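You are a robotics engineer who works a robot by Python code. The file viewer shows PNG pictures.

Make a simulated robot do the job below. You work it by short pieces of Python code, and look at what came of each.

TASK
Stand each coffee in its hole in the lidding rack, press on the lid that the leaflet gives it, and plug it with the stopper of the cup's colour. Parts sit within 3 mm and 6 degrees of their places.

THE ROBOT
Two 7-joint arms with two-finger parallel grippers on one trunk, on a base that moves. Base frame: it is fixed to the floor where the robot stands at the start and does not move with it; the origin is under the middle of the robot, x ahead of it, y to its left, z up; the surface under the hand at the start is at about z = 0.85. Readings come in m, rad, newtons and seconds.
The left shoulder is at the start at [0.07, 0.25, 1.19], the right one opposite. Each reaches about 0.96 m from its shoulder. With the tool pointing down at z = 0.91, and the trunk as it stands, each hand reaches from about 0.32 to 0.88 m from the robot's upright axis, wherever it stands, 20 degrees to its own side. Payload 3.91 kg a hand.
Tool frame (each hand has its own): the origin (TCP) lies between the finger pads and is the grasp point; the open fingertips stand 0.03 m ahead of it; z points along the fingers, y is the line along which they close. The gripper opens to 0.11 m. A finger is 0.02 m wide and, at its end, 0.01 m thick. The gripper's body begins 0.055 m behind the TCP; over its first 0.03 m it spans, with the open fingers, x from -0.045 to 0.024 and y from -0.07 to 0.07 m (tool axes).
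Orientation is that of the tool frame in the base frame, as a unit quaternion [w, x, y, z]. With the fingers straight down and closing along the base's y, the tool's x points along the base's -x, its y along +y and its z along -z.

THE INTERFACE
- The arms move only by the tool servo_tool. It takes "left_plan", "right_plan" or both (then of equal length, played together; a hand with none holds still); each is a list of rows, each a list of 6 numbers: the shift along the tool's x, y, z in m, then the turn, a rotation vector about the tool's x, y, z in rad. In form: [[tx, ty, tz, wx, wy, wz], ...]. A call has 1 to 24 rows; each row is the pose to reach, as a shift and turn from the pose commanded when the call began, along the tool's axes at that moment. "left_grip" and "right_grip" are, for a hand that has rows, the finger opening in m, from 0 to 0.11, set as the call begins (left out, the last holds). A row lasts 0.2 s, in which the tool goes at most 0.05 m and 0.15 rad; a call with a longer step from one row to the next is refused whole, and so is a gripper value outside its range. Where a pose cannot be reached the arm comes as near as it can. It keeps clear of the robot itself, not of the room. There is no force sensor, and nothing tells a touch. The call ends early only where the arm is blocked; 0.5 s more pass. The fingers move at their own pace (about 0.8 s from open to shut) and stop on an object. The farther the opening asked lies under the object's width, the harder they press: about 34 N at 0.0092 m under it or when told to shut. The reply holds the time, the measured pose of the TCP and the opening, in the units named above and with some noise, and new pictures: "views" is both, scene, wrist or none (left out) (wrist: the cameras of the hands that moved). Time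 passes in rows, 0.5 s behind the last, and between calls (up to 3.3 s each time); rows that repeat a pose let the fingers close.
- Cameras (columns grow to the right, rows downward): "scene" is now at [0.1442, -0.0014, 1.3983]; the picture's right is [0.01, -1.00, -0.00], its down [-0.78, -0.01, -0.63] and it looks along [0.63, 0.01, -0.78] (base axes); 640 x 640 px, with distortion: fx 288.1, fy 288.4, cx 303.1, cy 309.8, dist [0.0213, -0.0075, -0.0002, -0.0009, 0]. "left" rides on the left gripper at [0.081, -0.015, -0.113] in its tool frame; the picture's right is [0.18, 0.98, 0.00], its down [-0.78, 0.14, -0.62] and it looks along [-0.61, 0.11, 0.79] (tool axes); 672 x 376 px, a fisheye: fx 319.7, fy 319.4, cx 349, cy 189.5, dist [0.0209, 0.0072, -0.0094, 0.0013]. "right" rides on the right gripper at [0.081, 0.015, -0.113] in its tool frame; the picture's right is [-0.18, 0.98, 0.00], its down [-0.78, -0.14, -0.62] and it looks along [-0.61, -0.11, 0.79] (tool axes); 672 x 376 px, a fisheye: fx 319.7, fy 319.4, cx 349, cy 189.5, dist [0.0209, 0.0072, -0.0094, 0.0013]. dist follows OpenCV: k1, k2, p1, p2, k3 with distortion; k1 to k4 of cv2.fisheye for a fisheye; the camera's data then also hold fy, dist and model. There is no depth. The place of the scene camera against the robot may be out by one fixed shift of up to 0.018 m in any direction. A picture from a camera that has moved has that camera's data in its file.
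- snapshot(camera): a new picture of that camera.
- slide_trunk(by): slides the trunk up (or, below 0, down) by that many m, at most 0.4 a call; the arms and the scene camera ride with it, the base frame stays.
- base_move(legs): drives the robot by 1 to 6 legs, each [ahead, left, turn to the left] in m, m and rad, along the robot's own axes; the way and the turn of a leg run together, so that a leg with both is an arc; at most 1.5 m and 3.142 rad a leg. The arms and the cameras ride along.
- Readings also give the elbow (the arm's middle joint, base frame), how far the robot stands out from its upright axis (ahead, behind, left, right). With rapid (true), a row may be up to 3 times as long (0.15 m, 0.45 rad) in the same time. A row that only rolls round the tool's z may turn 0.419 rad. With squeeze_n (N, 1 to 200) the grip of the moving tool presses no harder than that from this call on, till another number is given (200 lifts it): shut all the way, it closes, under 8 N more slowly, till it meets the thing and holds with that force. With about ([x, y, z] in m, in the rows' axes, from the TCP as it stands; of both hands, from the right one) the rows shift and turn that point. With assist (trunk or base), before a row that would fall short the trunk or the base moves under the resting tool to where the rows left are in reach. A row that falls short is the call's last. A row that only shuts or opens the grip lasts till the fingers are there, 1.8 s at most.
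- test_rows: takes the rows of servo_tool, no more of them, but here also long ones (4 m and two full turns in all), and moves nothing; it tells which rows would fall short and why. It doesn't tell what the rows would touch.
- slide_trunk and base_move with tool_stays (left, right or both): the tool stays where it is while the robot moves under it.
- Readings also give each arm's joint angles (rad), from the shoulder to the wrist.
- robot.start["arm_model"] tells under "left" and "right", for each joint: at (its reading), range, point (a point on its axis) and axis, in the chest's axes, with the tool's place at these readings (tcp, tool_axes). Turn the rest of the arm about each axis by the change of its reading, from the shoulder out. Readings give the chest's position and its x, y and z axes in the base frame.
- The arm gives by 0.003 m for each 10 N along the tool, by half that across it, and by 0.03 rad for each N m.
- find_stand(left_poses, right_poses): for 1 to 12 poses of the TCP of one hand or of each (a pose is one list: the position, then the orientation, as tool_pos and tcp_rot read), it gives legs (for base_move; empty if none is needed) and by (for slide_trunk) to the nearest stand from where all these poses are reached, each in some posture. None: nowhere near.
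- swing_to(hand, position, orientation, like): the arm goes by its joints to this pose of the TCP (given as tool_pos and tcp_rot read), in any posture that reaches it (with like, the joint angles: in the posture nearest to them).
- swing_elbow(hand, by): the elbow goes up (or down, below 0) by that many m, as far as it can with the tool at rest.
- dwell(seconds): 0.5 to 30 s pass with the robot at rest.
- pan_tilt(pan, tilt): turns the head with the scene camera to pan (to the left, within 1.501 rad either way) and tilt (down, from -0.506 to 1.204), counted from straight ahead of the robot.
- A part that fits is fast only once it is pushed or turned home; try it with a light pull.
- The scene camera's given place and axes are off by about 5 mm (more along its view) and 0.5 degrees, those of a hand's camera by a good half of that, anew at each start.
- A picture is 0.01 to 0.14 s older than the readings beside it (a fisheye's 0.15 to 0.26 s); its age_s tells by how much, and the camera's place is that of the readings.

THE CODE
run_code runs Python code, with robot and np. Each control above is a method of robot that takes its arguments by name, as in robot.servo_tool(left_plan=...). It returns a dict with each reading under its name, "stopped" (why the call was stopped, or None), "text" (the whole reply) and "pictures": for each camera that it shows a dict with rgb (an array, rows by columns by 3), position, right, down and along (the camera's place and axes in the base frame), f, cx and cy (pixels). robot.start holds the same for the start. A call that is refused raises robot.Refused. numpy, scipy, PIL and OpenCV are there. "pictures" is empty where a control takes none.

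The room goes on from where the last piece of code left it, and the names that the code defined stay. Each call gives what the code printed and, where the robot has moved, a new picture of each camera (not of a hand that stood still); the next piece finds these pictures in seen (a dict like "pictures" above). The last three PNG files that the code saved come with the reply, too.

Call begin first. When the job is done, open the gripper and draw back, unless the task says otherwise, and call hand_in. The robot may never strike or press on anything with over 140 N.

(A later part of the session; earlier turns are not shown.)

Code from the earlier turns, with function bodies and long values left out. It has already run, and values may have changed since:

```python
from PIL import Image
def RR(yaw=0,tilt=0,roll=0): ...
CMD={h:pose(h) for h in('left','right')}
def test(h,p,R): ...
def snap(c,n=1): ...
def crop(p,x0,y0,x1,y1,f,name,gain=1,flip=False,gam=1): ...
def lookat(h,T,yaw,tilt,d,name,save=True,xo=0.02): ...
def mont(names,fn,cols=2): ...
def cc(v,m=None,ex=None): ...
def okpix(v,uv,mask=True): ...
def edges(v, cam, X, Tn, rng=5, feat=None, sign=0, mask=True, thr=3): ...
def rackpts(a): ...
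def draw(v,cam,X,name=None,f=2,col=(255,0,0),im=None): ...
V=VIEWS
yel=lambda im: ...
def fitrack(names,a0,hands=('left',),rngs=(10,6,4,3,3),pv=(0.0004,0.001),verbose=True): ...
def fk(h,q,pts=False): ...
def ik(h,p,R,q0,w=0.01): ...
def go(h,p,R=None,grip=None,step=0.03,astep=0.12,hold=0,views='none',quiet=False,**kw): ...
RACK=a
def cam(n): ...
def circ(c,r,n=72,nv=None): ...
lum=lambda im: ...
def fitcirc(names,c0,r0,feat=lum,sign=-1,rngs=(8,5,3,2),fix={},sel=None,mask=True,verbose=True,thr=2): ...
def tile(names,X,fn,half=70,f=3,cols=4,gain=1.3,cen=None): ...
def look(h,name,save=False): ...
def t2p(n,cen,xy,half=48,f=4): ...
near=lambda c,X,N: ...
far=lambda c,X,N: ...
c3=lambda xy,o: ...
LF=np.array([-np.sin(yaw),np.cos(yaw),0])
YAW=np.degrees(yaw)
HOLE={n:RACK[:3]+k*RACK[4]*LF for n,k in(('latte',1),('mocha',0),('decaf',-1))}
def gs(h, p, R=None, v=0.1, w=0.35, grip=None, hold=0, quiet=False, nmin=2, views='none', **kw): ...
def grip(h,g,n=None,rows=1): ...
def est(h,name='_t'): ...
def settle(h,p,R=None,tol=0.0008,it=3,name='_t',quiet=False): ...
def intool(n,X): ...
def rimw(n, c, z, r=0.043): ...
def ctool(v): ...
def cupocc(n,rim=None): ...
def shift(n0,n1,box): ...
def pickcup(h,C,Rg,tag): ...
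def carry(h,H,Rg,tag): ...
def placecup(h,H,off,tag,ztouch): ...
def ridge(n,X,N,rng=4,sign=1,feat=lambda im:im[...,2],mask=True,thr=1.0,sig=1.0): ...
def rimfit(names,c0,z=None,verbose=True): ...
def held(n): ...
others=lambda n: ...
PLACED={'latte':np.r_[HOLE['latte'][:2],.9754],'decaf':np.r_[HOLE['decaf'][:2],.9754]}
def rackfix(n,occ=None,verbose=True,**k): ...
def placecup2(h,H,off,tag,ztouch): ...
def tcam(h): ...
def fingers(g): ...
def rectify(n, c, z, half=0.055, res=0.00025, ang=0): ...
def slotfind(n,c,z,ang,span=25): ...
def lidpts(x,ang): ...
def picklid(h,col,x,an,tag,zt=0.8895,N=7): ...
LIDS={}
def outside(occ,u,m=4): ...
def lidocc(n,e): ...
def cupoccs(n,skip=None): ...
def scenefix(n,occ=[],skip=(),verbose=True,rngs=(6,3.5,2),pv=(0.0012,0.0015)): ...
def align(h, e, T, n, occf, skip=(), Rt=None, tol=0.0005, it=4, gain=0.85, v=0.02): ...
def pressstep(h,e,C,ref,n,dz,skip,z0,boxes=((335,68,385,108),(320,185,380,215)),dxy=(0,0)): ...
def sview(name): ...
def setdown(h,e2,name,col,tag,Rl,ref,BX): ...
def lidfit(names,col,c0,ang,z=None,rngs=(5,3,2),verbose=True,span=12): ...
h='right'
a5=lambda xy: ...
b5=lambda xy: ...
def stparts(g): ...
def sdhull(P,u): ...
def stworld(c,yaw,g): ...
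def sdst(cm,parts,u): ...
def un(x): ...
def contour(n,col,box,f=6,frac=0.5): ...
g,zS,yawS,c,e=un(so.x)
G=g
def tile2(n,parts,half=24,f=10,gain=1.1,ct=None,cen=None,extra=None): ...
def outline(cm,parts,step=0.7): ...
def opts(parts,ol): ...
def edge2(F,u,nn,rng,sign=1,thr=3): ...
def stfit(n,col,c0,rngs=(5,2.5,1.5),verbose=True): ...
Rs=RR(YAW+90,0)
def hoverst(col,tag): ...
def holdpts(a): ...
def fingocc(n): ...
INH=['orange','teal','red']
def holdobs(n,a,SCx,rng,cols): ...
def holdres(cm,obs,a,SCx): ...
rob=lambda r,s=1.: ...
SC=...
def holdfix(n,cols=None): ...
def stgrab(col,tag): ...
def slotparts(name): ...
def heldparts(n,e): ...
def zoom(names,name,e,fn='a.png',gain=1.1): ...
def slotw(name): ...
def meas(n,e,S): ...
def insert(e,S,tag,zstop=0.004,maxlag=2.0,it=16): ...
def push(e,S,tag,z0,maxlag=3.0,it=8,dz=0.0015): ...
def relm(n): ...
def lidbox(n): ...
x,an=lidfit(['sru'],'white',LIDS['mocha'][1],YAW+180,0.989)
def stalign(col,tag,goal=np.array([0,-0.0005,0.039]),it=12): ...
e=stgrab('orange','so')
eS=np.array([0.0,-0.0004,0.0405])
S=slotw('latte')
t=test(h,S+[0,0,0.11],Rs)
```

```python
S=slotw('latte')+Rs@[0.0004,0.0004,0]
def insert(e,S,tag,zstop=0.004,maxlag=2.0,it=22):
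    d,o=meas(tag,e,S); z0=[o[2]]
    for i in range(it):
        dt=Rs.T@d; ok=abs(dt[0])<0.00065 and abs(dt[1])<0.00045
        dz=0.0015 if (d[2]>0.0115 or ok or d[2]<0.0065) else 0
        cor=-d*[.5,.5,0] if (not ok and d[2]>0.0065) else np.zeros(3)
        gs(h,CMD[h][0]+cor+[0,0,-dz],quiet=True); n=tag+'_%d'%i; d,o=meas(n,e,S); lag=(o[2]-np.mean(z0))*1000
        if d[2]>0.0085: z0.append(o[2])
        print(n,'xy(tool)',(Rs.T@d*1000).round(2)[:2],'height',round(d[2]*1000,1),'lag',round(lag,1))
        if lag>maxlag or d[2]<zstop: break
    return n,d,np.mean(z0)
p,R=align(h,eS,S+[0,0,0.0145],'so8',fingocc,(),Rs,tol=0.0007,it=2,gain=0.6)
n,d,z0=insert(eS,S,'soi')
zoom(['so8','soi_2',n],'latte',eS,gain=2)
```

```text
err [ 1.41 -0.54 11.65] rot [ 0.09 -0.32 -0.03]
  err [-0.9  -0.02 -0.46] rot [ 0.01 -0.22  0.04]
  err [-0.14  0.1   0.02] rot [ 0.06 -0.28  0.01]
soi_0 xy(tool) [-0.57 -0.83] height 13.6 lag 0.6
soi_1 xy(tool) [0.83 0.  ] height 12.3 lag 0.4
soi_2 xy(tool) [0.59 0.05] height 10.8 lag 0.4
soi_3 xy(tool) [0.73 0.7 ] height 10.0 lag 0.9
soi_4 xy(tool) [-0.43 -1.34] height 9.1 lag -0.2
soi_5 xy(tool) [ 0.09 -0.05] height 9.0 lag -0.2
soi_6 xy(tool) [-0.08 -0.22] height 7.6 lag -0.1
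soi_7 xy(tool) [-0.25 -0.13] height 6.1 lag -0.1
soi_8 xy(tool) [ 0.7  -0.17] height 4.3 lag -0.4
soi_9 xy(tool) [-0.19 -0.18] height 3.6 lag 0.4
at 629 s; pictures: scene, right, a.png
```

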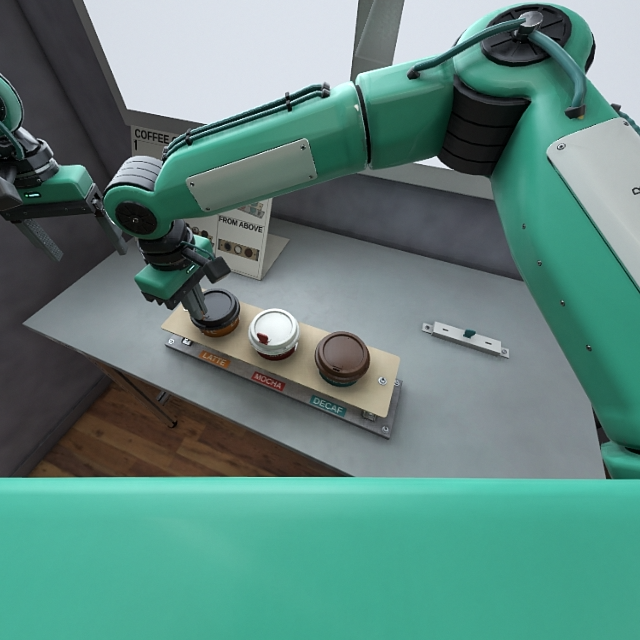

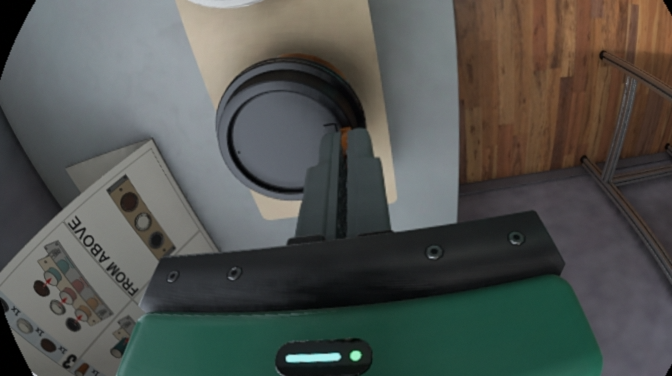

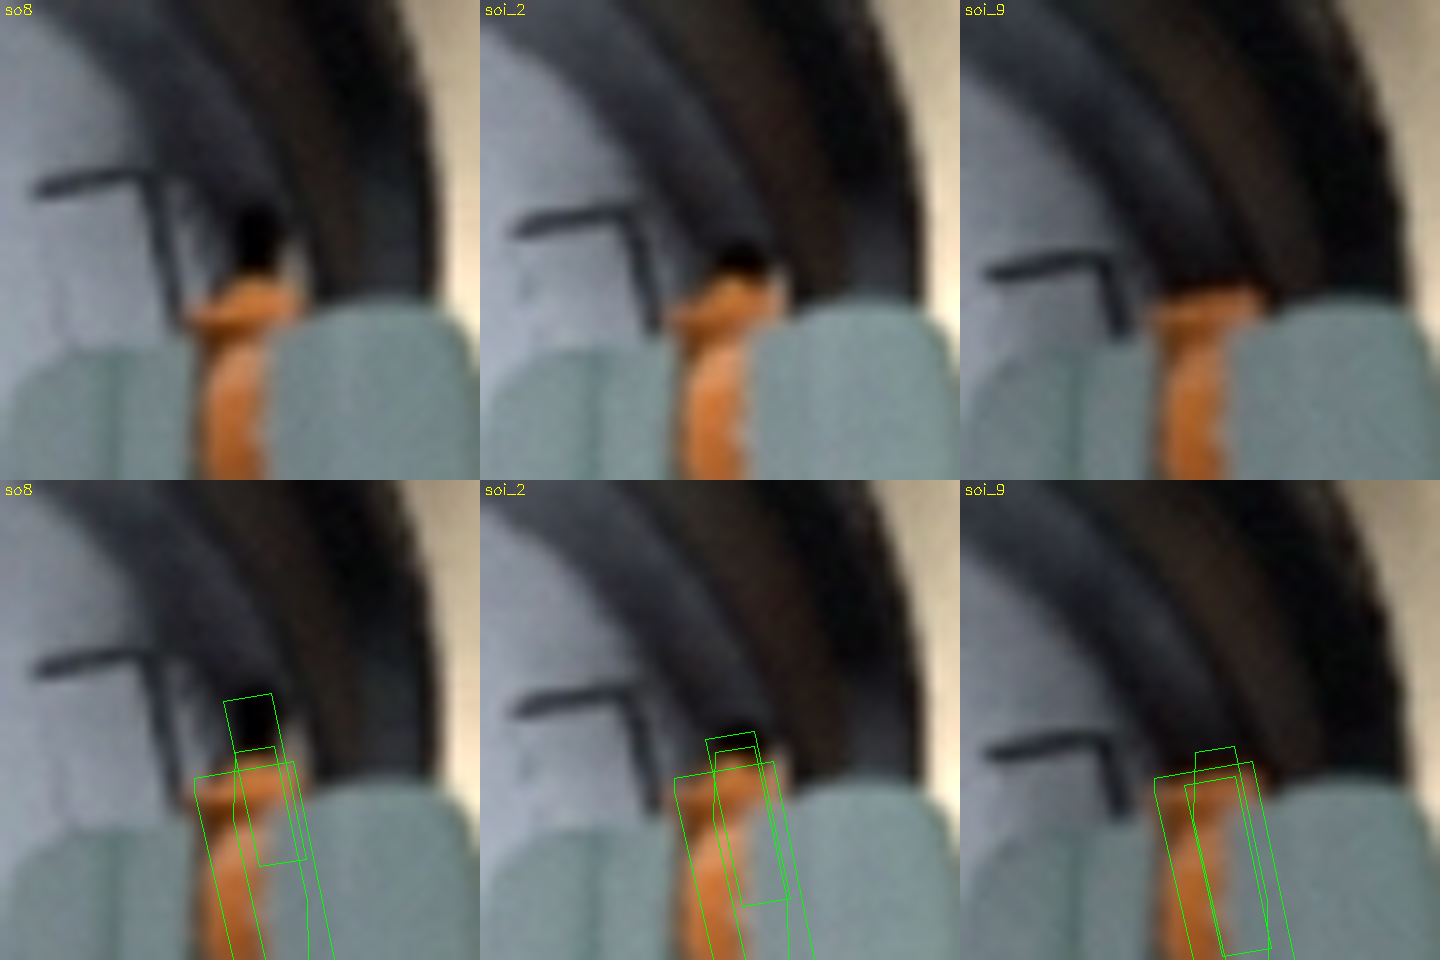

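```python
def pulltest(e,S,tag,z0,ref,lag):
    lb=lambda n:[shift(ref,n,b).round(2) for b in((225,150,250,170),(318,118,336,134))]
    for dz in(lag/1000,0.0015,0.0015):
        gs(h,CMD[h][0]+[0,0,dz],quiet=True); d,o=meas(tag+'l',e,S); print('height',round(d[2]*1000,1),'lag',round((o[2]-z0)*1000,1),'read z',V[tag+'l']['tp'][2],'lid in picture',lb(tag+'l'))
    gs(h,CMD[h][0]+[0,0,-0.0047],v=0.006,quiet=True); d,o=meas(tag+'m',e,S); print((Rs.T@d*1000).round(2),'lag',round((o[2]-z0)*1000,1),'lid in picture',lb(tag+'m'))
n,d,lag=push(eS,S,'sop',z0,maxlag=4.0)
assert d[2]<0.002
pulltest(eS,S,'so',z0,n,lag)
zoom([n,'sol','som'],'latte',eS,gain=2)
```

```text
sop_0 xy(tool) [-0.09 -0.11] height 1.2 lag -0.5 slip [-0.   0.8]
sop_1 xy(tool) [0.18 0.32] height 0.5 lag 0.3 slip [0.  0.8]
sop_2 xy(tool) [ 0.34 -0.19] height 0.2 lag 1.5 slip [0.1 0.6]
sop_3 xy(tool) [ 0.38 -0.18] height 0.2 lag 3.0 slip [-0.1  1. ]
sop_4 xy(tool) [ 0.36 -0.19] height 0.1 lag 4.4 slip [-0.  1.]
height 0.3 lag 0.1 read z 1.031 lid in picture [array([0.  , 0.28], dtype=float32), array([ 0.01, -0.07], dtype=float32)]
height 0.4 lag -1.3 read z 1.031 lid in picture [array([0.05, 0.19], dtype=float32), array([-0.01,  0.06], dtype=float32)]
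height 0.9 lag -2.3 read z 1.0315 lid in picture [array([ 0.51, -0.05], dtype=float32), array([ 0.35, -0.16], dtype=float32)]
[-0.04  0.71 -0.99] lag 2.6 lid in picture [array([-0.14,  0.13], dtype=float32), array([ 0.49, -0.11], dtype=float32)]
at 640 s; pictures: scene, right, a.png
```

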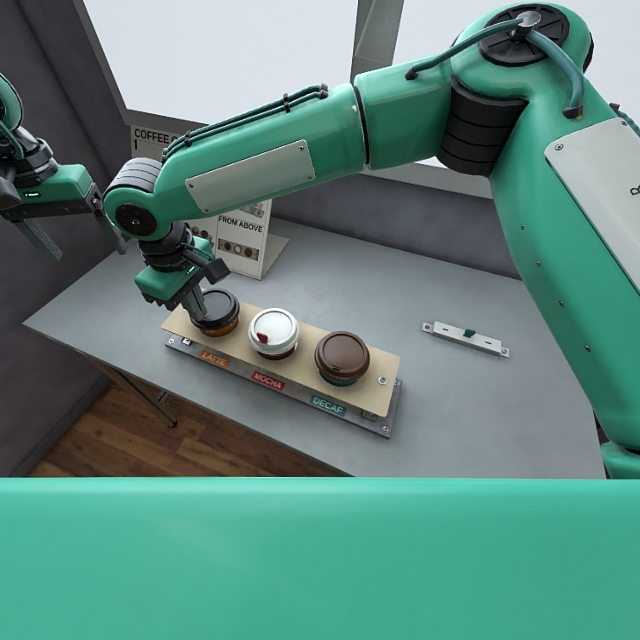

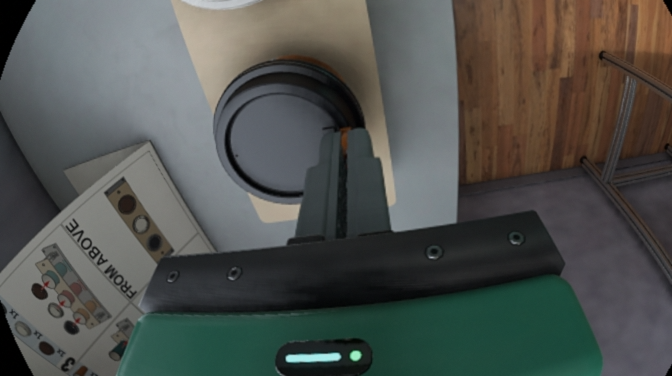

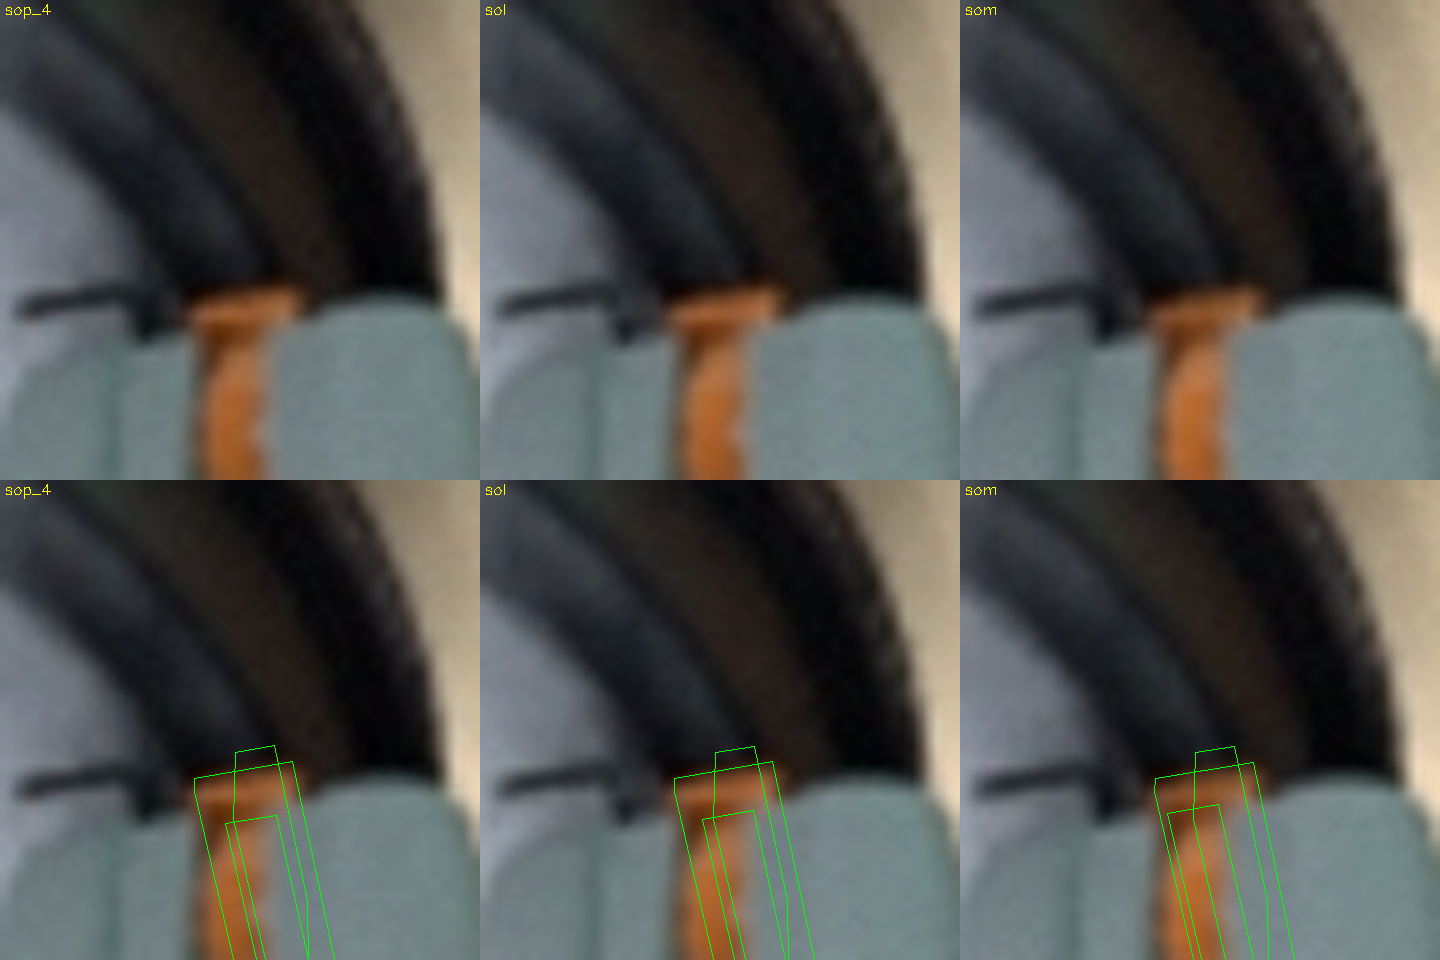

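```python
ref=n; lb=lambda n:[shift(ref,n,b).round(2) for b in((225,150,250,170),(318,118,336,134))]
for dz in(0.005,0.0015,0.001):
    gs(h,CMD[h][0]+[0,0,dz],v=0.01,quiet=True); d,o=meas('sol',eS,S); print('height',round(d[2]*1000,1),'lag',round((o[2]-z0)*1000,1),'read z',V['sol']['tp'][2],'lid in picture',lb('sol'))
    if d[2]>0.0028: break
gs(h,CMD[h][0]+[0,0,-(CMD[h][0][2]+z0-(S[2]+eS[2]))-0.0015],v=0.006,quiet=True); d,o=meas('som',eS,S); print((Rs.T@d*1000).round(2),'lag',round((o[2]-z0)*1000,1),'lid in picture',lb('som'))
zoom([ref,'sol','som'],'latte',eS,gain=2)
```

```text
height 2.2 lag -1.2 read z 1.0309 lid in picture [array([ 0.88, -0.76], dtype=float32), array([ 0.52, -0.32], dtype=float32)]
height 2.9 lag -2.1 read z 1.0328 lid in picture [array([ 1.21, -1.14], dtype=float32), array([ 0.58, -0.57], dtype=float32)]
[ 0.18  0.83 -1.21] lag 2.7 lid in picture [array([-0.02,  0.29], dtype=float32), array([ 0.03, -0.08], dtype=float32)]
at 644 s; pictures: scene, a.png
```

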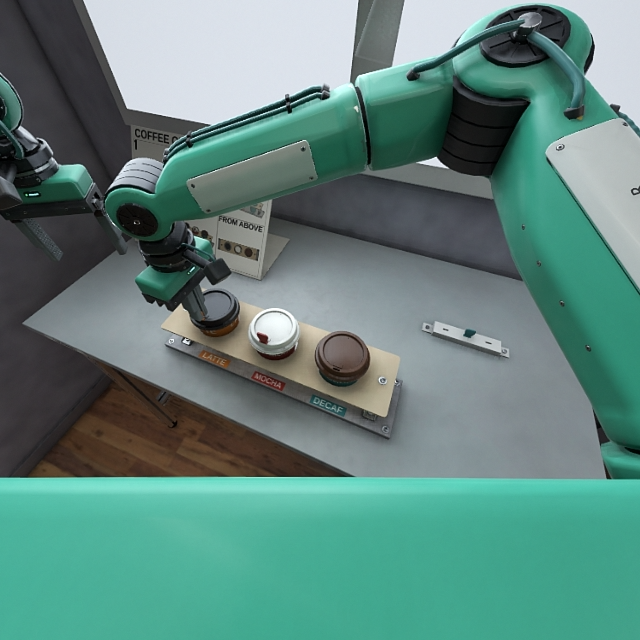

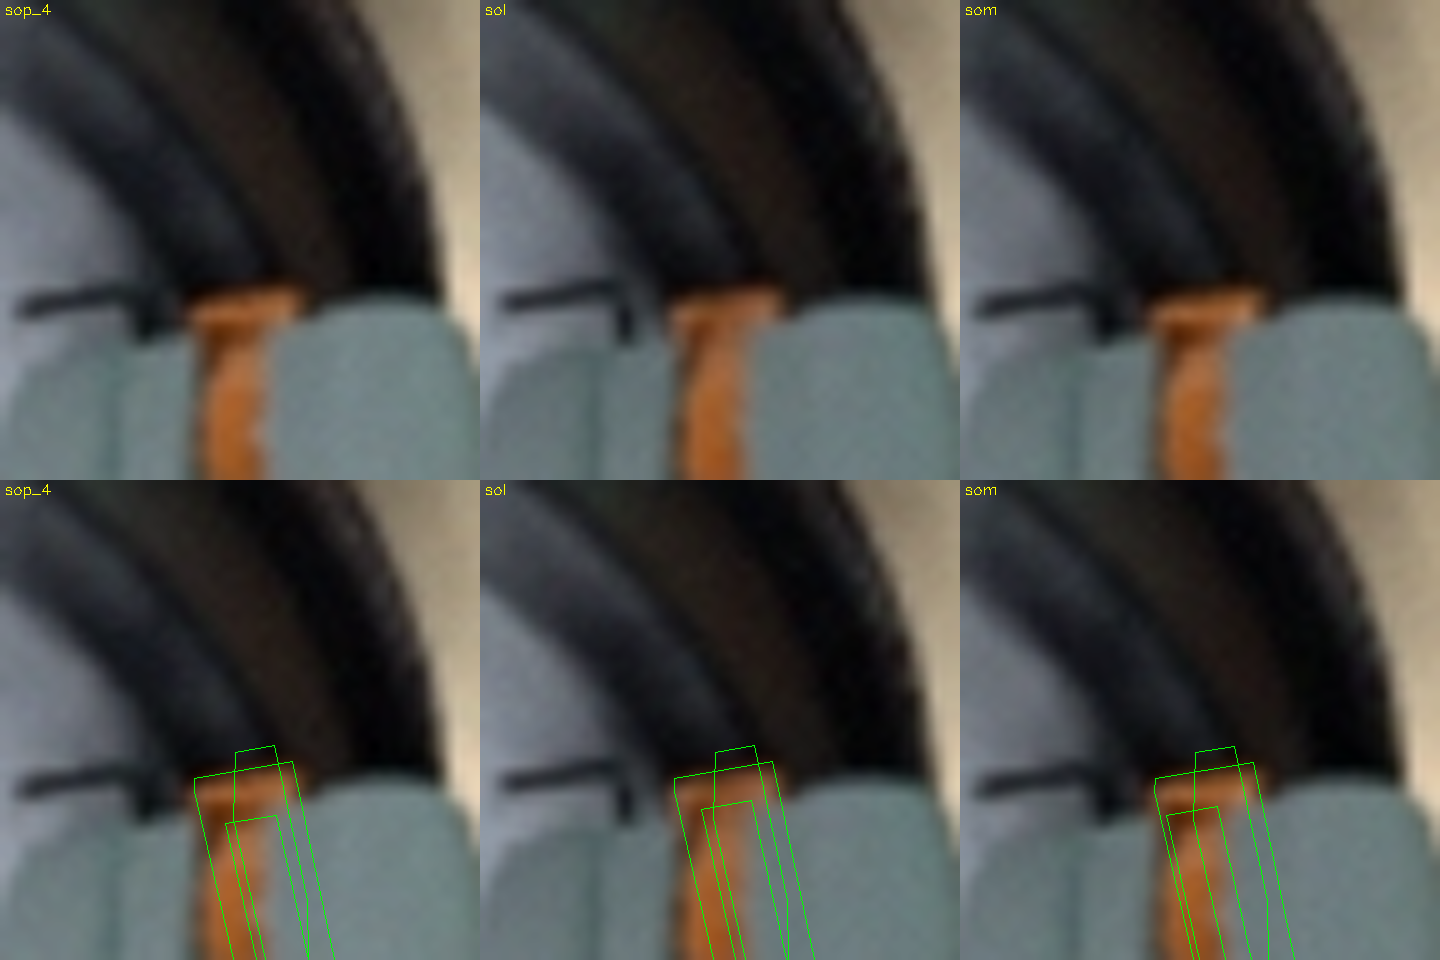

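```python
gs(h,CMD[h][0]+[0,0,0.0015],quiet=True)
grip(h,0.024,25,rows=3)
gs(h,CMD[h][0]+[0,0,0.07],v=0.04)
look(h,'sot'); crop(V['sot'],230,20,400,190,4,'b.png',1.6)
gs(h,np.r_[SC['teal'][:2],1.10],Rs,v=0.14,quiet=True)
gs(h,np.r_[SC['teal'][:2],0.97],Rs,v=0.10)
c=hoverst('teal','st')
e=stalign('teal','st'); assert e is not None
Image.fromarray(np.hstack([tile2(n,stworld(SC['teal'],yawS,G),half=45,f=8) for n in('st1',)])).save('a.png')
```

```text
right t 645.7 pos [0.444  0.1975 1.0304] z [-0.0028  0.0006 -1.    ] yaw 66.9 gap 0.024 q [1.918, -0.171, -1.824, 1.548, 1.936, -1.279, 0.454] elb [0.4377, -0.1613, 1.3222] stop None
right t 647.8 pos [0.4439 0.1966 1.0982] z [-0.0028  0.0006 -1.    ] yaw 66.9 gap 0.024 q [1.993, -0.15, -1.735, 1.52, 2.007, -1.379, 0.426] elb [0.4283, -0.1697, 1.3506] stop None
right t 655.2 pos [ 0.4877 -0.3535  0.9707] z [-0.0028  0.0006 -1.    ] yaw 66.9 gap 0.024 q [1.908, 1.182, -2.054, 2.066, 1.602, -1.36, -0.316] elb [0.2329, -0.6139, 1.2361] stop None
st [ 0.4898 -0.3523] 141 141 0.2 in tool [-1.13 -2.54 65.43]
rot err [-0.1383 -0.1193  0.0169]
st [ 0.4881 -0.3526] 162 162 0.28 in tool [ 1.6   0.65 38.81]
in tool [ 2.04  0.74 37.99]
in tool [ 0.4  -0.8  38.51]
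at 660 s; pictures: scene, right, b.png, a.png
```

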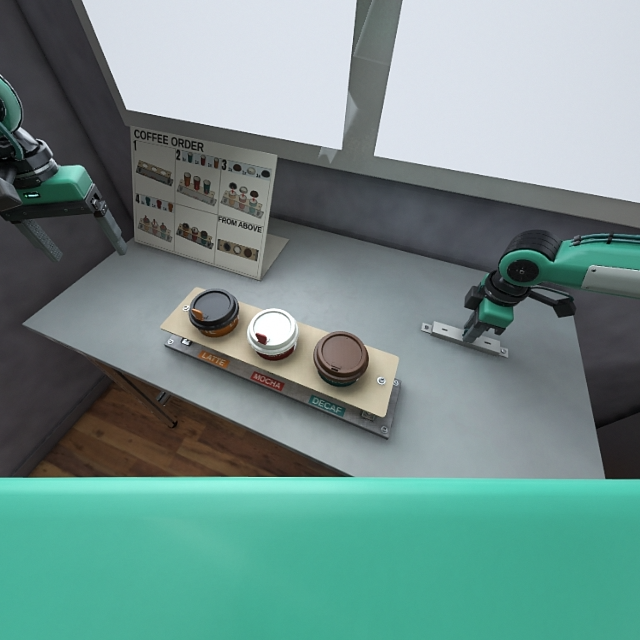

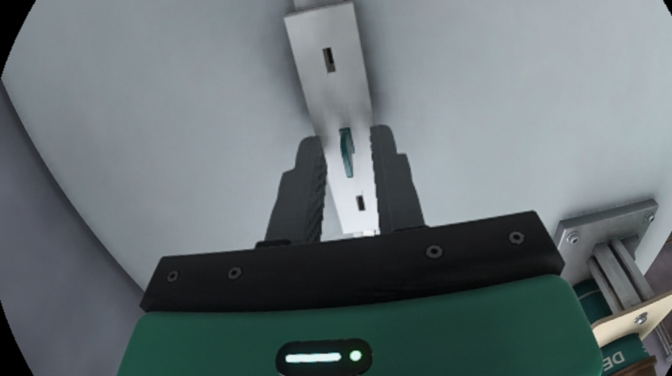

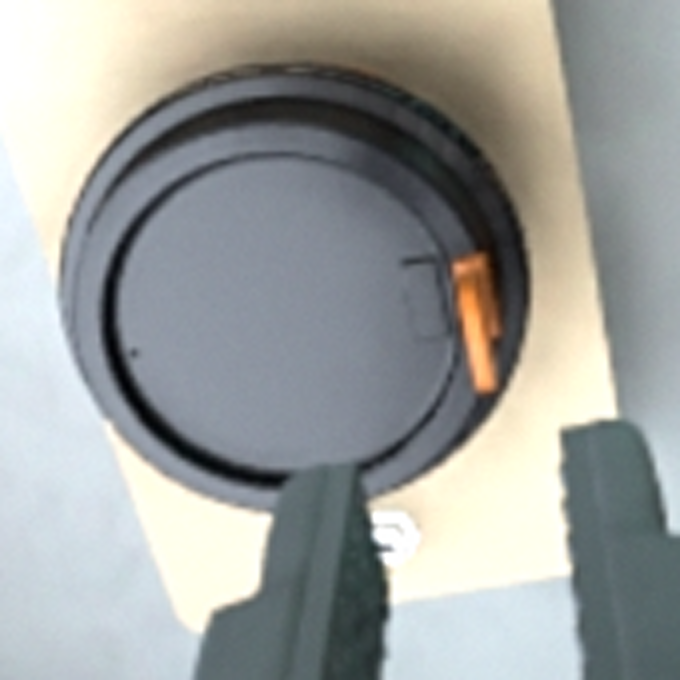

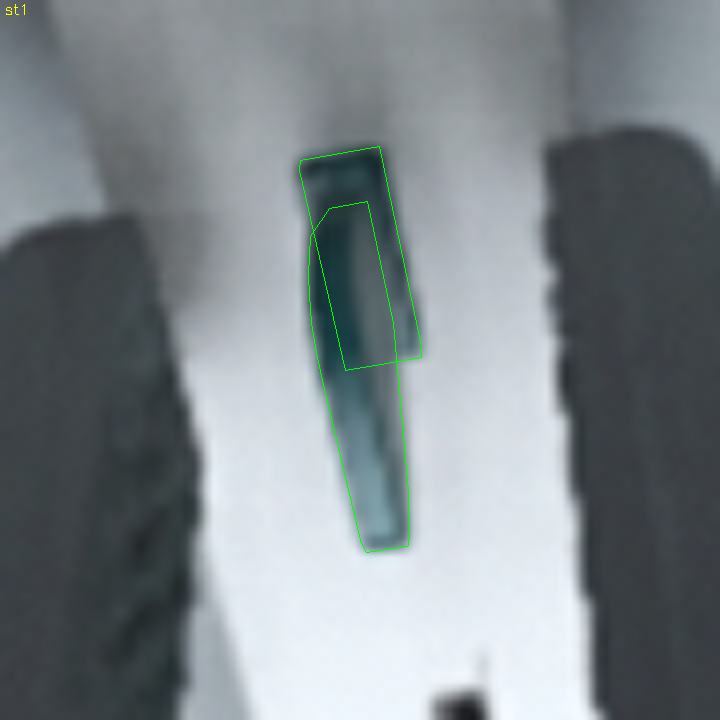

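```python
e=stgrab('teal','st')
gs(h,CMD[h][0]+[0,0,0.012],v=0.012,quiet=True); look(h,'st4')
gs(h,CMD[h][0]+[0,0,0.025],v=0.04); look(h,'st5')
Image.fromarray(np.vstack([np.hstack([crop(V[n],320,100,370,175,7,None,1.4) for n in(t+'2',t+'3',t+'4',t+'5')]) for t in('so','st')])).save('b.png')
assert 0.0012<V['st5']['gap']<0.003
eS=np.array([0.0001,-0.0004,0.0395]); S=slotw('decaf')
gs(h,[CMD[h][0][0],CMD[h][0][1],1.09],v=0.10,quiet=True)
t=test(h,S+[0,0,0.10],Rs); assert 'every row' in t['text']
gs(h,S+[0,0,0.10],Rs,v=0.14)
gs(h,S+[0,0,0.078],Rs,v=0.05)
look(h,'st6'); scenefix('st6',fingocc('st6'))
p,R=align(h,eS,S+[0,0,0.026],'st7',fingocc,(),Rs,it=1)
zoom(['st6','st7'],'decaf',eS,gain=2.0)
```

```text
right t 660.5 pos [ 0.4885 -0.3517  0.9049] z [-0.0011  0.0017 -1.    ] yaw 66.9 gap 0.0097 q [1.789, 1.147, -2.112, 2.037, 1.496, -1.223, -0.288] elb [0.247, -0.608, 1.2237] stop None
in tool [ 0.53 -0.79 38.77]
right t 662.6 pos [ 0.4883 -0.3521  0.9057] z [-0.0039  0.0022 -1.    ] yaw 66.9 gap 0.002 q [1.789, 1.145, -2.11, 2.037, 1.499, -1.227, -0.29] elb [0.2477, -0.6063, 1.2232] stop None
gripped [ 0.37 -1.14 39.95]
right t 666.3 pos [ 0.4897 -0.351   0.9422] z [-0.0039  0.0022 -1.    ] yaw 66.9 gap 0.002 q [1.864, 1.159, -2.091, 2.054, 1.559, -1.295, -0.302] elb [0.2393, -0.6095, 1.2347] stop None
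every row is in reach
right t 672.2 pos [ 0.3391 -0.037   1.0887] z [-0.0039  0.0022 -1.    ] yaw 66.9 gap 0.002 q [2.096, 0.41, -1.77, 2.307, 1.953, -1.274, 0.625] elb [0.3957, -0.3896, 1.3774] stop None
right t 673.3 pos [ 0.3405 -0.0394  1.0654] z [-0.0039  0.0022 -1.    ] yaw 66.9 gap 0.002 q [2.075, 0.396, -1.817, 2.32, 1.899, -1.236, 0.641] elb [0.4041, -0.3841, 1.3691] stop None
fix st6 {'rack': 30, 'latte': 0, 'decaf': 40, 'mocha': 0} 0.17 [-1.6  1.6  0.6] [0.   0.01 0.11]
  err [-2.13 -0.08 11.74] rot [0.06 0.15 0.02]
  err [-0.1  -0.21  0.24] rot [0.07 0.19 0.08]
at 676 s; pictures: scene, right, b.png, a.png
```

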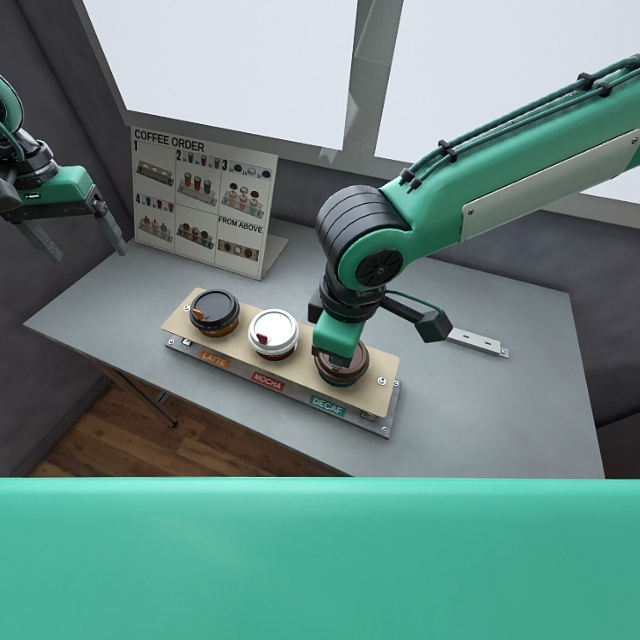

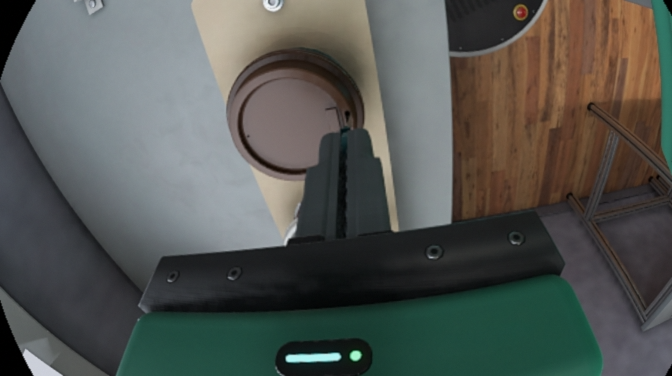

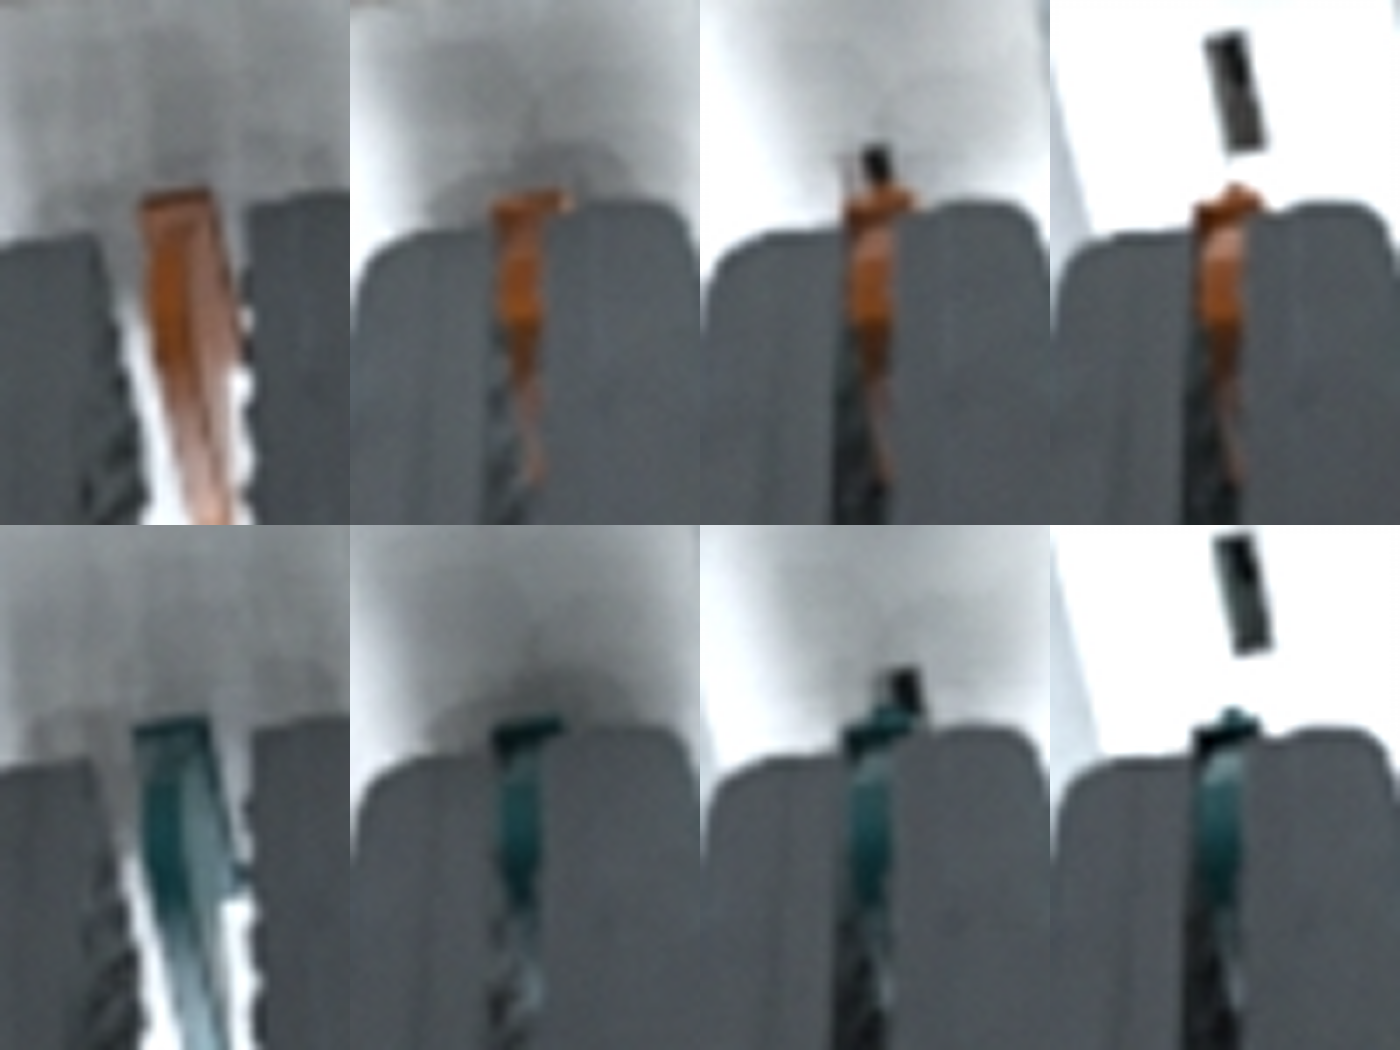

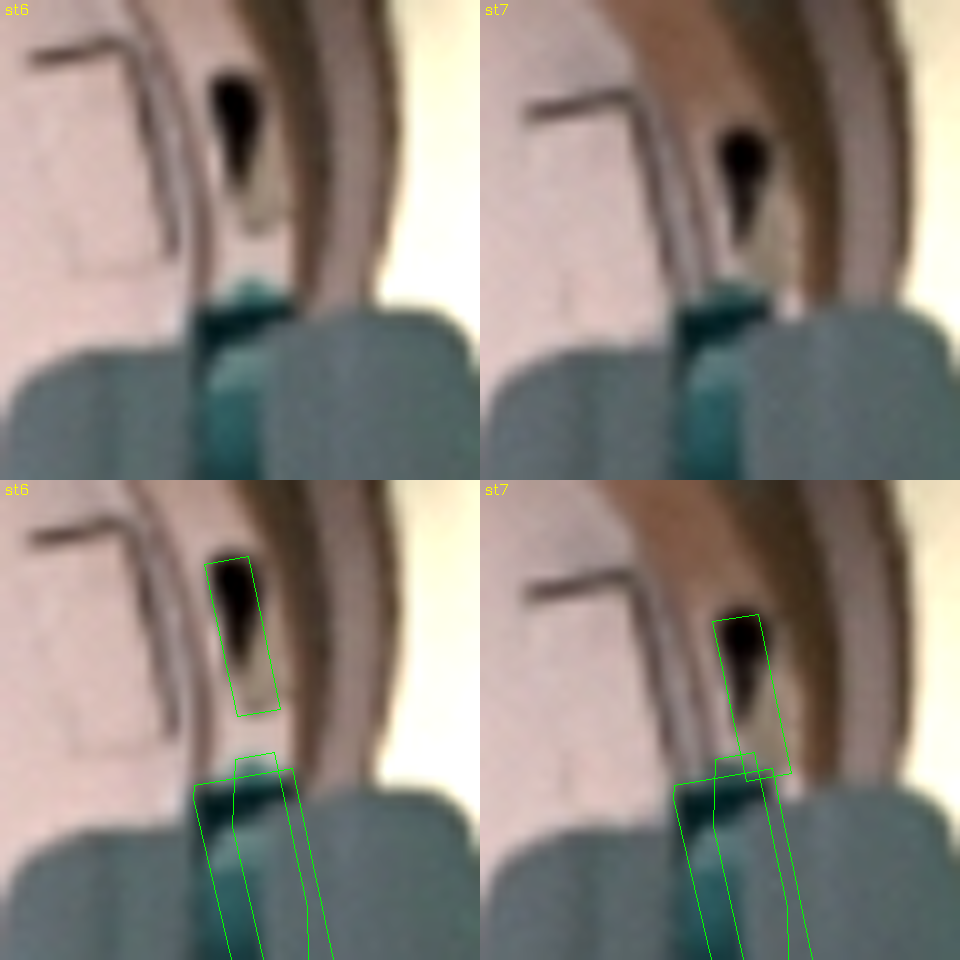

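```python
eS=np.array([0.0005,-0.0004,0.0395]); S=slotw('decaf')+Rs@[0.0003,0.0003,0]
p,R=align(h,eS,S+[0,0,0.0145],'st8',fingocc,(),Rs,tol=0.0007,it=2,gain=0.6)
n,d,z0=insert(eS,S,'sti')
zoom(['st8','sti_2',n],'decaf',eS,gain=2)
```

```text
err [ 0.33 -0.37 11.96] rot [0.08 0.18 0.07]
  err [-0.48  1.07  0.64] rot [0.11 0.17 0.07]
  err [-0.15 -0.26 -0.38] rot [-0.    0.18  0.  ]
sti_0 xy(tool) [ 0.33 -0.01] height 13.6 lag 0.9
sti_1 xy(tool) [ 1.17 -0.67] height 10.7 lag -1.0
sti_2 xy(tool) [0.69 0.49] height 11.1 lag -0.2
sti_3 xy(tool) [0.64 0.46] height 11.1 lag -0.2
sti_4 xy(tool) [-0.69 -0.03] height 11.5 lag 0.2
sti_5 xy(tool) [-1.31 -1.04] height 11.8 lag 0.5
sti_6 xy(tool) [ 0.13 -0.8 ] height 9.6 lag -0.3
sti_7 xy(tool) [-0.41  0.39] height 9.8 lag -0.0
sti_8 xy(tool) [-0.75  0.52] height 8.7 lag 0.4
sti_9 xy(tool) [-1.19 -0.47] height 8.1 lag -0.2
sti_10 xy(tool) [ 0.25 -0.06] height 7.8 lag -0.5
sti_11 xy(tool) [0.59 0.78] height 7.2 lag 0.3
sti_12 xy(tool) [0.57 0.67] height 6.6 lag -0.2
sti_13 xy(tool) [0.55 0.66] height 6.6 lag -0.3
sti_14 xy(tool) [ 1.07 -0.9 ] height 7.4 lag 0.6
sti_15 xy(tool) [ 0.01 -0.55] height 6.4 lag -0.4
sti_16 xy(tool) [-0.09 -0.43] height 5.3 lag -0.0
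sti_17 xy(tool) [-0.52 -0.09] height 4.3 lag 0.4
sti_18 xy(tool) [-0.48 -0.09] height 2.4 lag 0.0
at 701 s; pictures: scene, right, a.png
```

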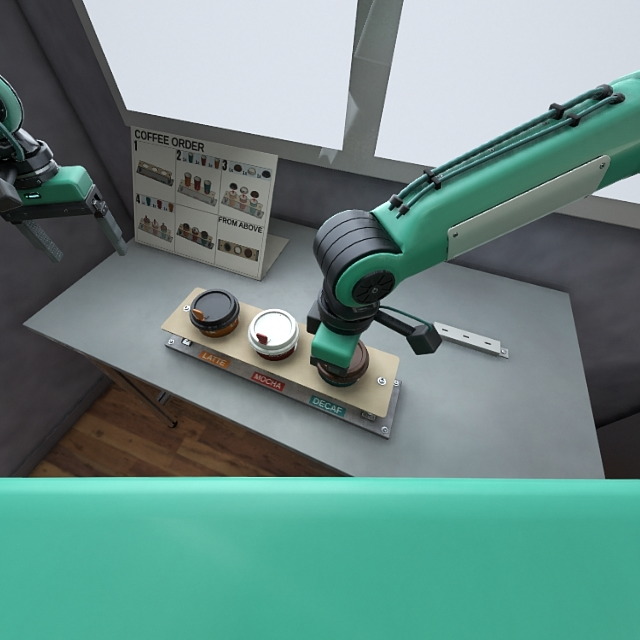

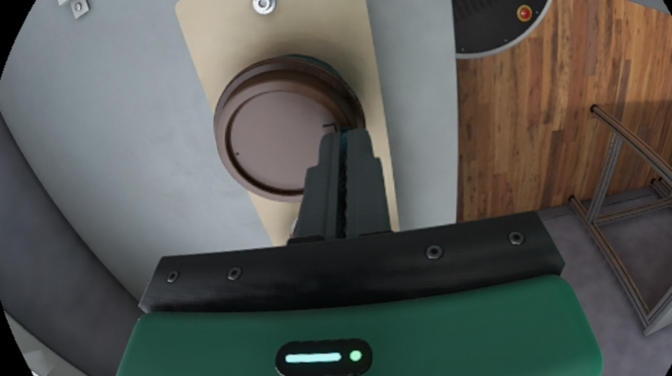

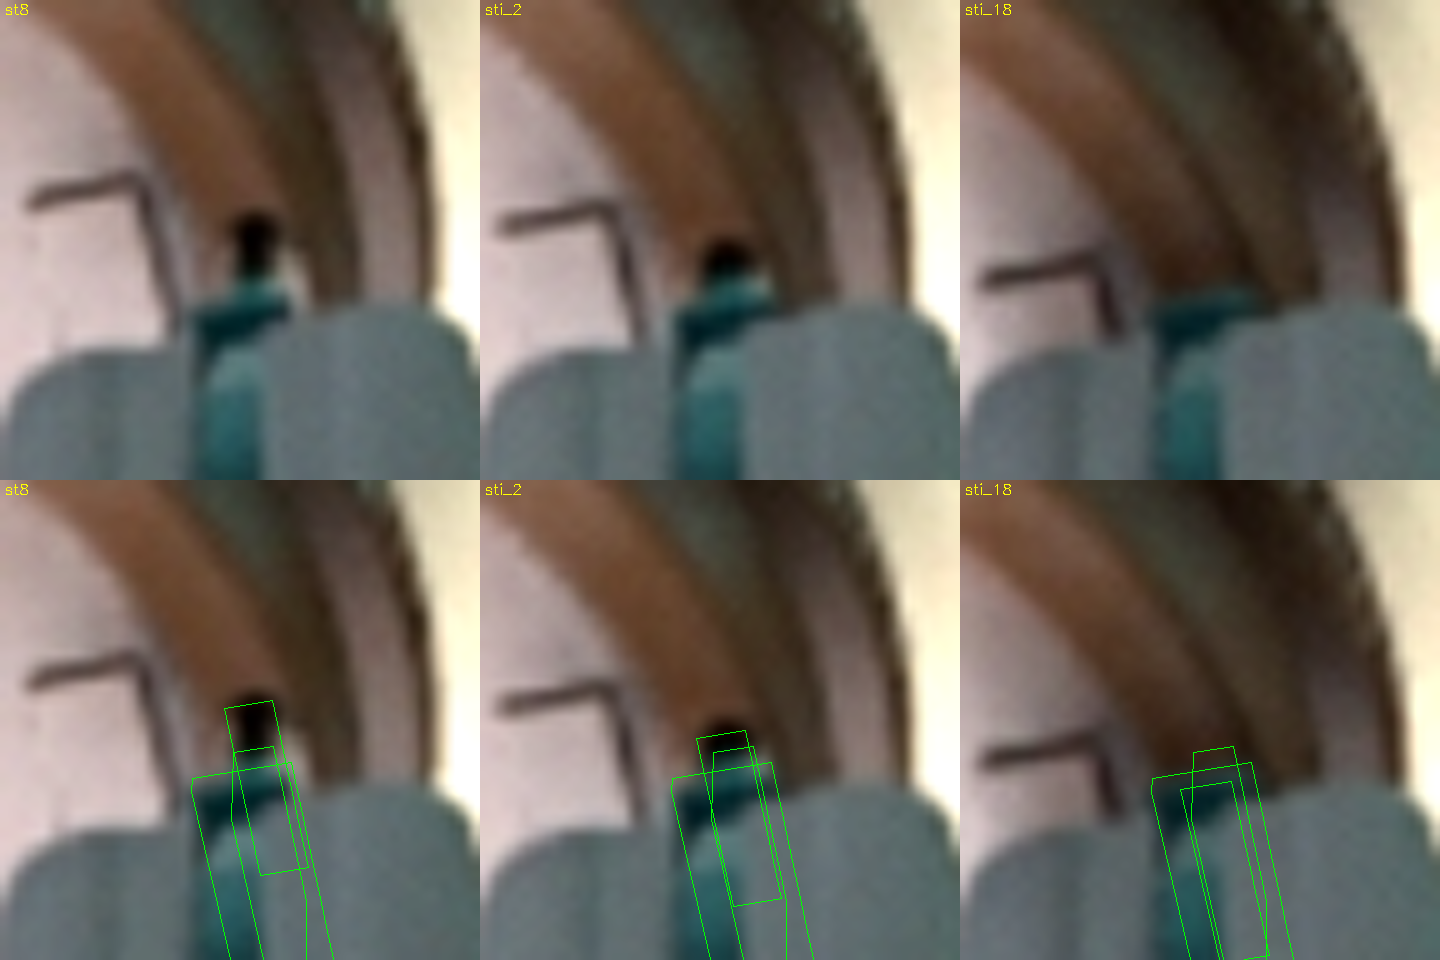

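```python
n,d,lag=push(eS,S,'stp',z0,maxlag=4.0)
assert d[2]<0.002
ref=n; zc=d[2]; lb=lambda n:[shift(ref,n,b).round(2) for b in((225,150,250,170),(318,118,336,134))]
for dz in(lag/1000+0.002,0.0015,0.001,0.001):
    gs(h,CMD[h][0]+[0,0,dz],v=0.01,quiet=True); d,o=meas('stl',eS,S); print('height',round(d[2]*1000,1),'lag',round((o[2]-z0)*1000,1),'read z',V['stl']['tp'][2],'lid in picture',lb('stl'))
    if d[2]>zc+0.0024: break
gs(h,CMD[h][0]+[0,0,-(CMD[h][0][2]+z0-(S[2]+eS[2]+zc))-0.001],v=0.006,quiet=True); d,o=meas('stm',eS,S); print((Rs.T@d*1000).round(2),'lag',round((o[2]-z0)*1000,1),'lid in picture',lb('stm'))
zoom([ref,'stl','stm'],'decaf',eS,gain=2)
```

```text
stp_0 xy(tool) [0.12 0.29] height 0.5 lag -0.3 slip [-0.1  0.4]
stp_1 xy(tool) [0.05 0.37] height 0.5 lag 1.1 slip [-0.1  0.4]
stp_2 xy(tool) [0.02 0.29] height 0.4 lag 2.6 slip [-0.1  0.4]
stp_3 xy(tool) [-0.    0.36] height 0.4 lag 4.1 slip [-0.1  0.3]
height 2.1 lag -0.3 read z 1.032 lid in picture [array([ 1.39, -1.23], dtype=float32), array([ 0.87, -0.37], dtype=float32)]
height 2.8 lag -1.1 read z 1.0312 lid in picture [array([ 1.63, -1.35], dtype=float32), array([ 1.47, -0.5 ], dtype=float32)]
height 2.8 lag -2.1 read z 1.0312 lid in picture [array([ 1.66, -1.36], dtype=float32), array([ 1.41, -0.56], dtype=float32)]
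height 2.9 lag -3.0 read z 1.034 lid in picture [array([ 1.72, -1.34], dtype=float32), array([ 1.5 , -0.55], dtype=float32)]
[ 0.26  0.07 -0.42] lag 1.0 lid in picture [array([0.49, 0.04], dtype=float32), array([ 0.26, -0.07], dtype=float32)]
at 712 s; pictures: scene, a.png
```

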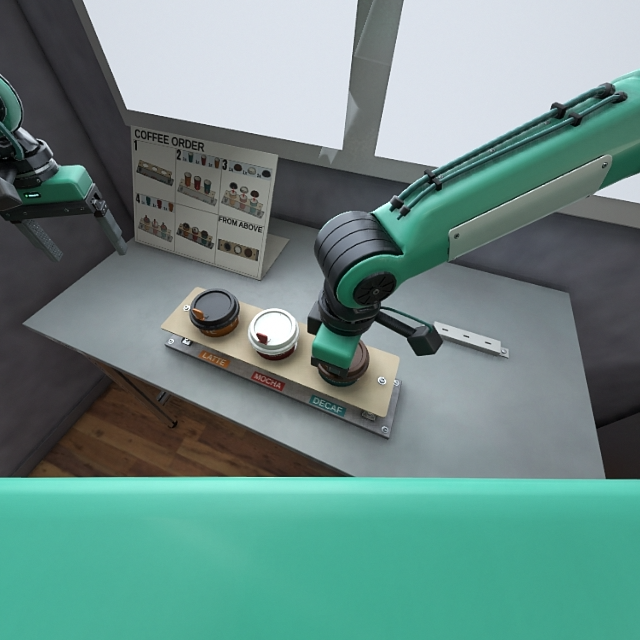

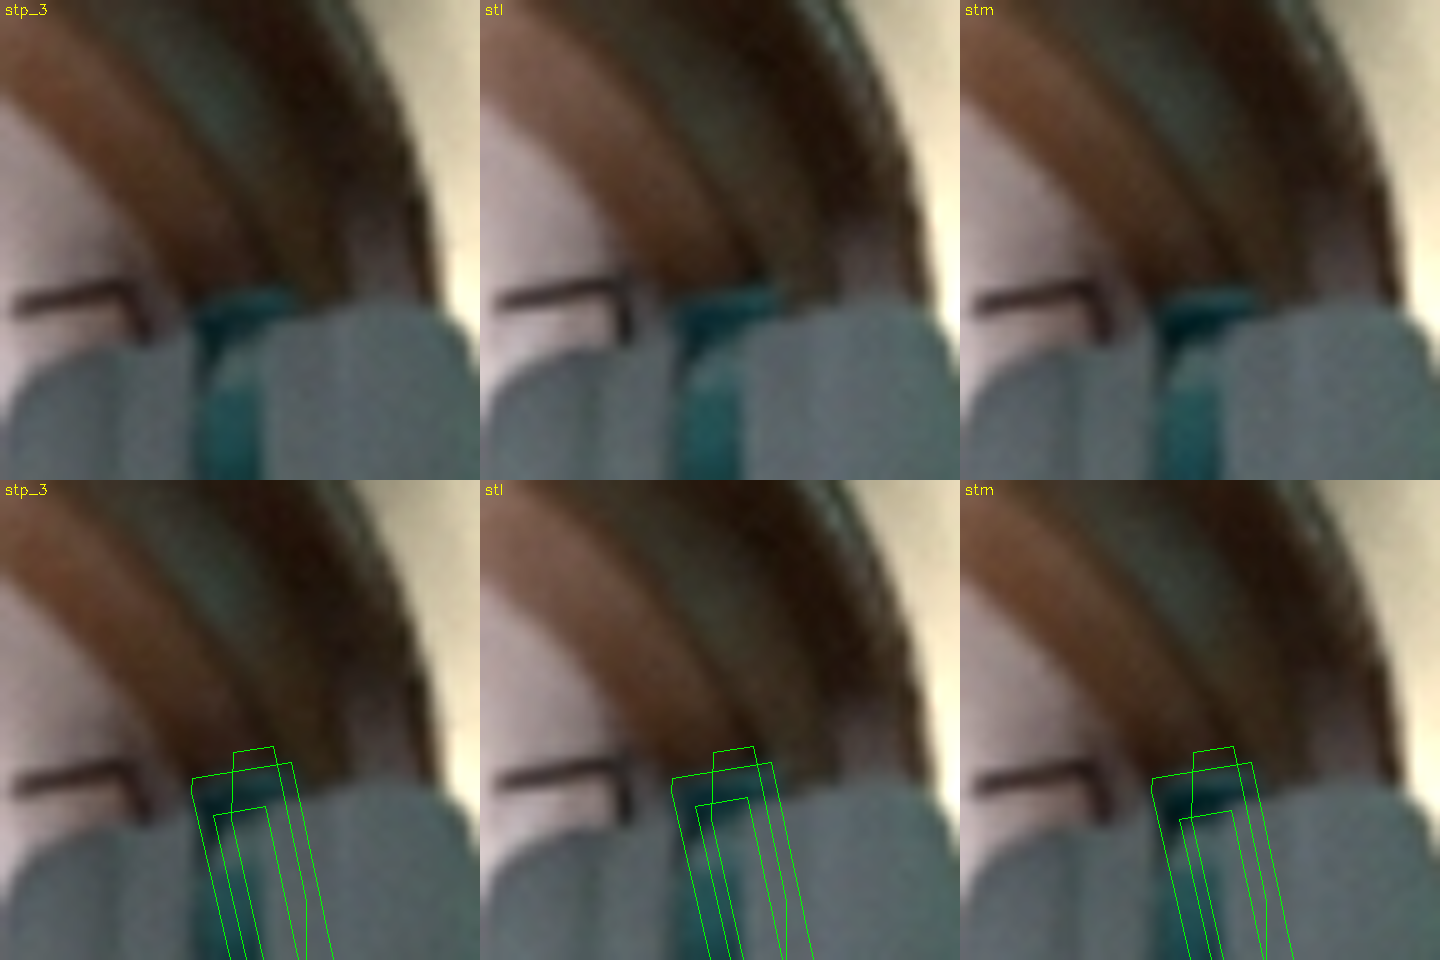

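```python
grip(h,0.024,25,rows=3)
gs(h,CMD[h][0]+[0,0,0.07],v=0.04,quiet=True)
gs(h,CMD[h][0]+[0.02,0,0],RR(20,0),grip=0.11,w=0.45,quiet=True)
FV=[]
for i,(T,yw,tl,dd) in enumerate([(HOLE['decaf'],YAW,0,0.16),(HOLE['mocha'],YAW,-8,0.16),(HOLE['mocha'],YAW,18,0.165),(HOLE['latte'],YAW,0,0.16),(HOLE['mocha']+LF*0.05,YAW+40,0,0.165)]):
    R=RR(yw,tl); p=T-R@np.array([0.0,0,dd]); t=test(h,p,R)
    if 'every row' not in t['text']: continue
    gs(h,p,R,v=0.10,w=0.4,quiet=True); n='f%d'%i; look(h,n); FV.append(n); scenefix(n,[],('latte','mocha','decaf'))
mont(FV,'a.png')
```

```text
right t 713.1 pos [ 0.3436 -0.038   1.0285] z [-0.0011  0.0017 -1.    ] yaw 67.0 gap 0.0242 q [2.021, 0.372, -1.883, 2.328, 1.792, -1.189, 0.681] elb [0.4168, -0.3771, 1.3519] stop None
every row is in reach
fix f0 {'rack': 43} 0.05 [-0.9  0.1  0.6] [-0.01  0.03  0.02]
every row is in reach
fix f1 {'rack': 77} 0.09 [-0.1  1.8 -1. ] [ 0.06 -0.02 -0.1 ]
every row is in reach
fix f2 {'rack': 63} 0.06 [ 0.8 -0.9 -1.5] [ 0.   -0.01 -0.01]
every row is in reach
fix f3 {'rack': 66} 0.06 [-0.1  0.4  0.4] [-0.01  0.    0.03]
every row is in reach
fix f4 {'rack': 50} 0.07 [ 0.9  0.4 -1.2] [ 0.02  0.01 -0.01]
at 730 s; pictures: scene, right, a.png
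```

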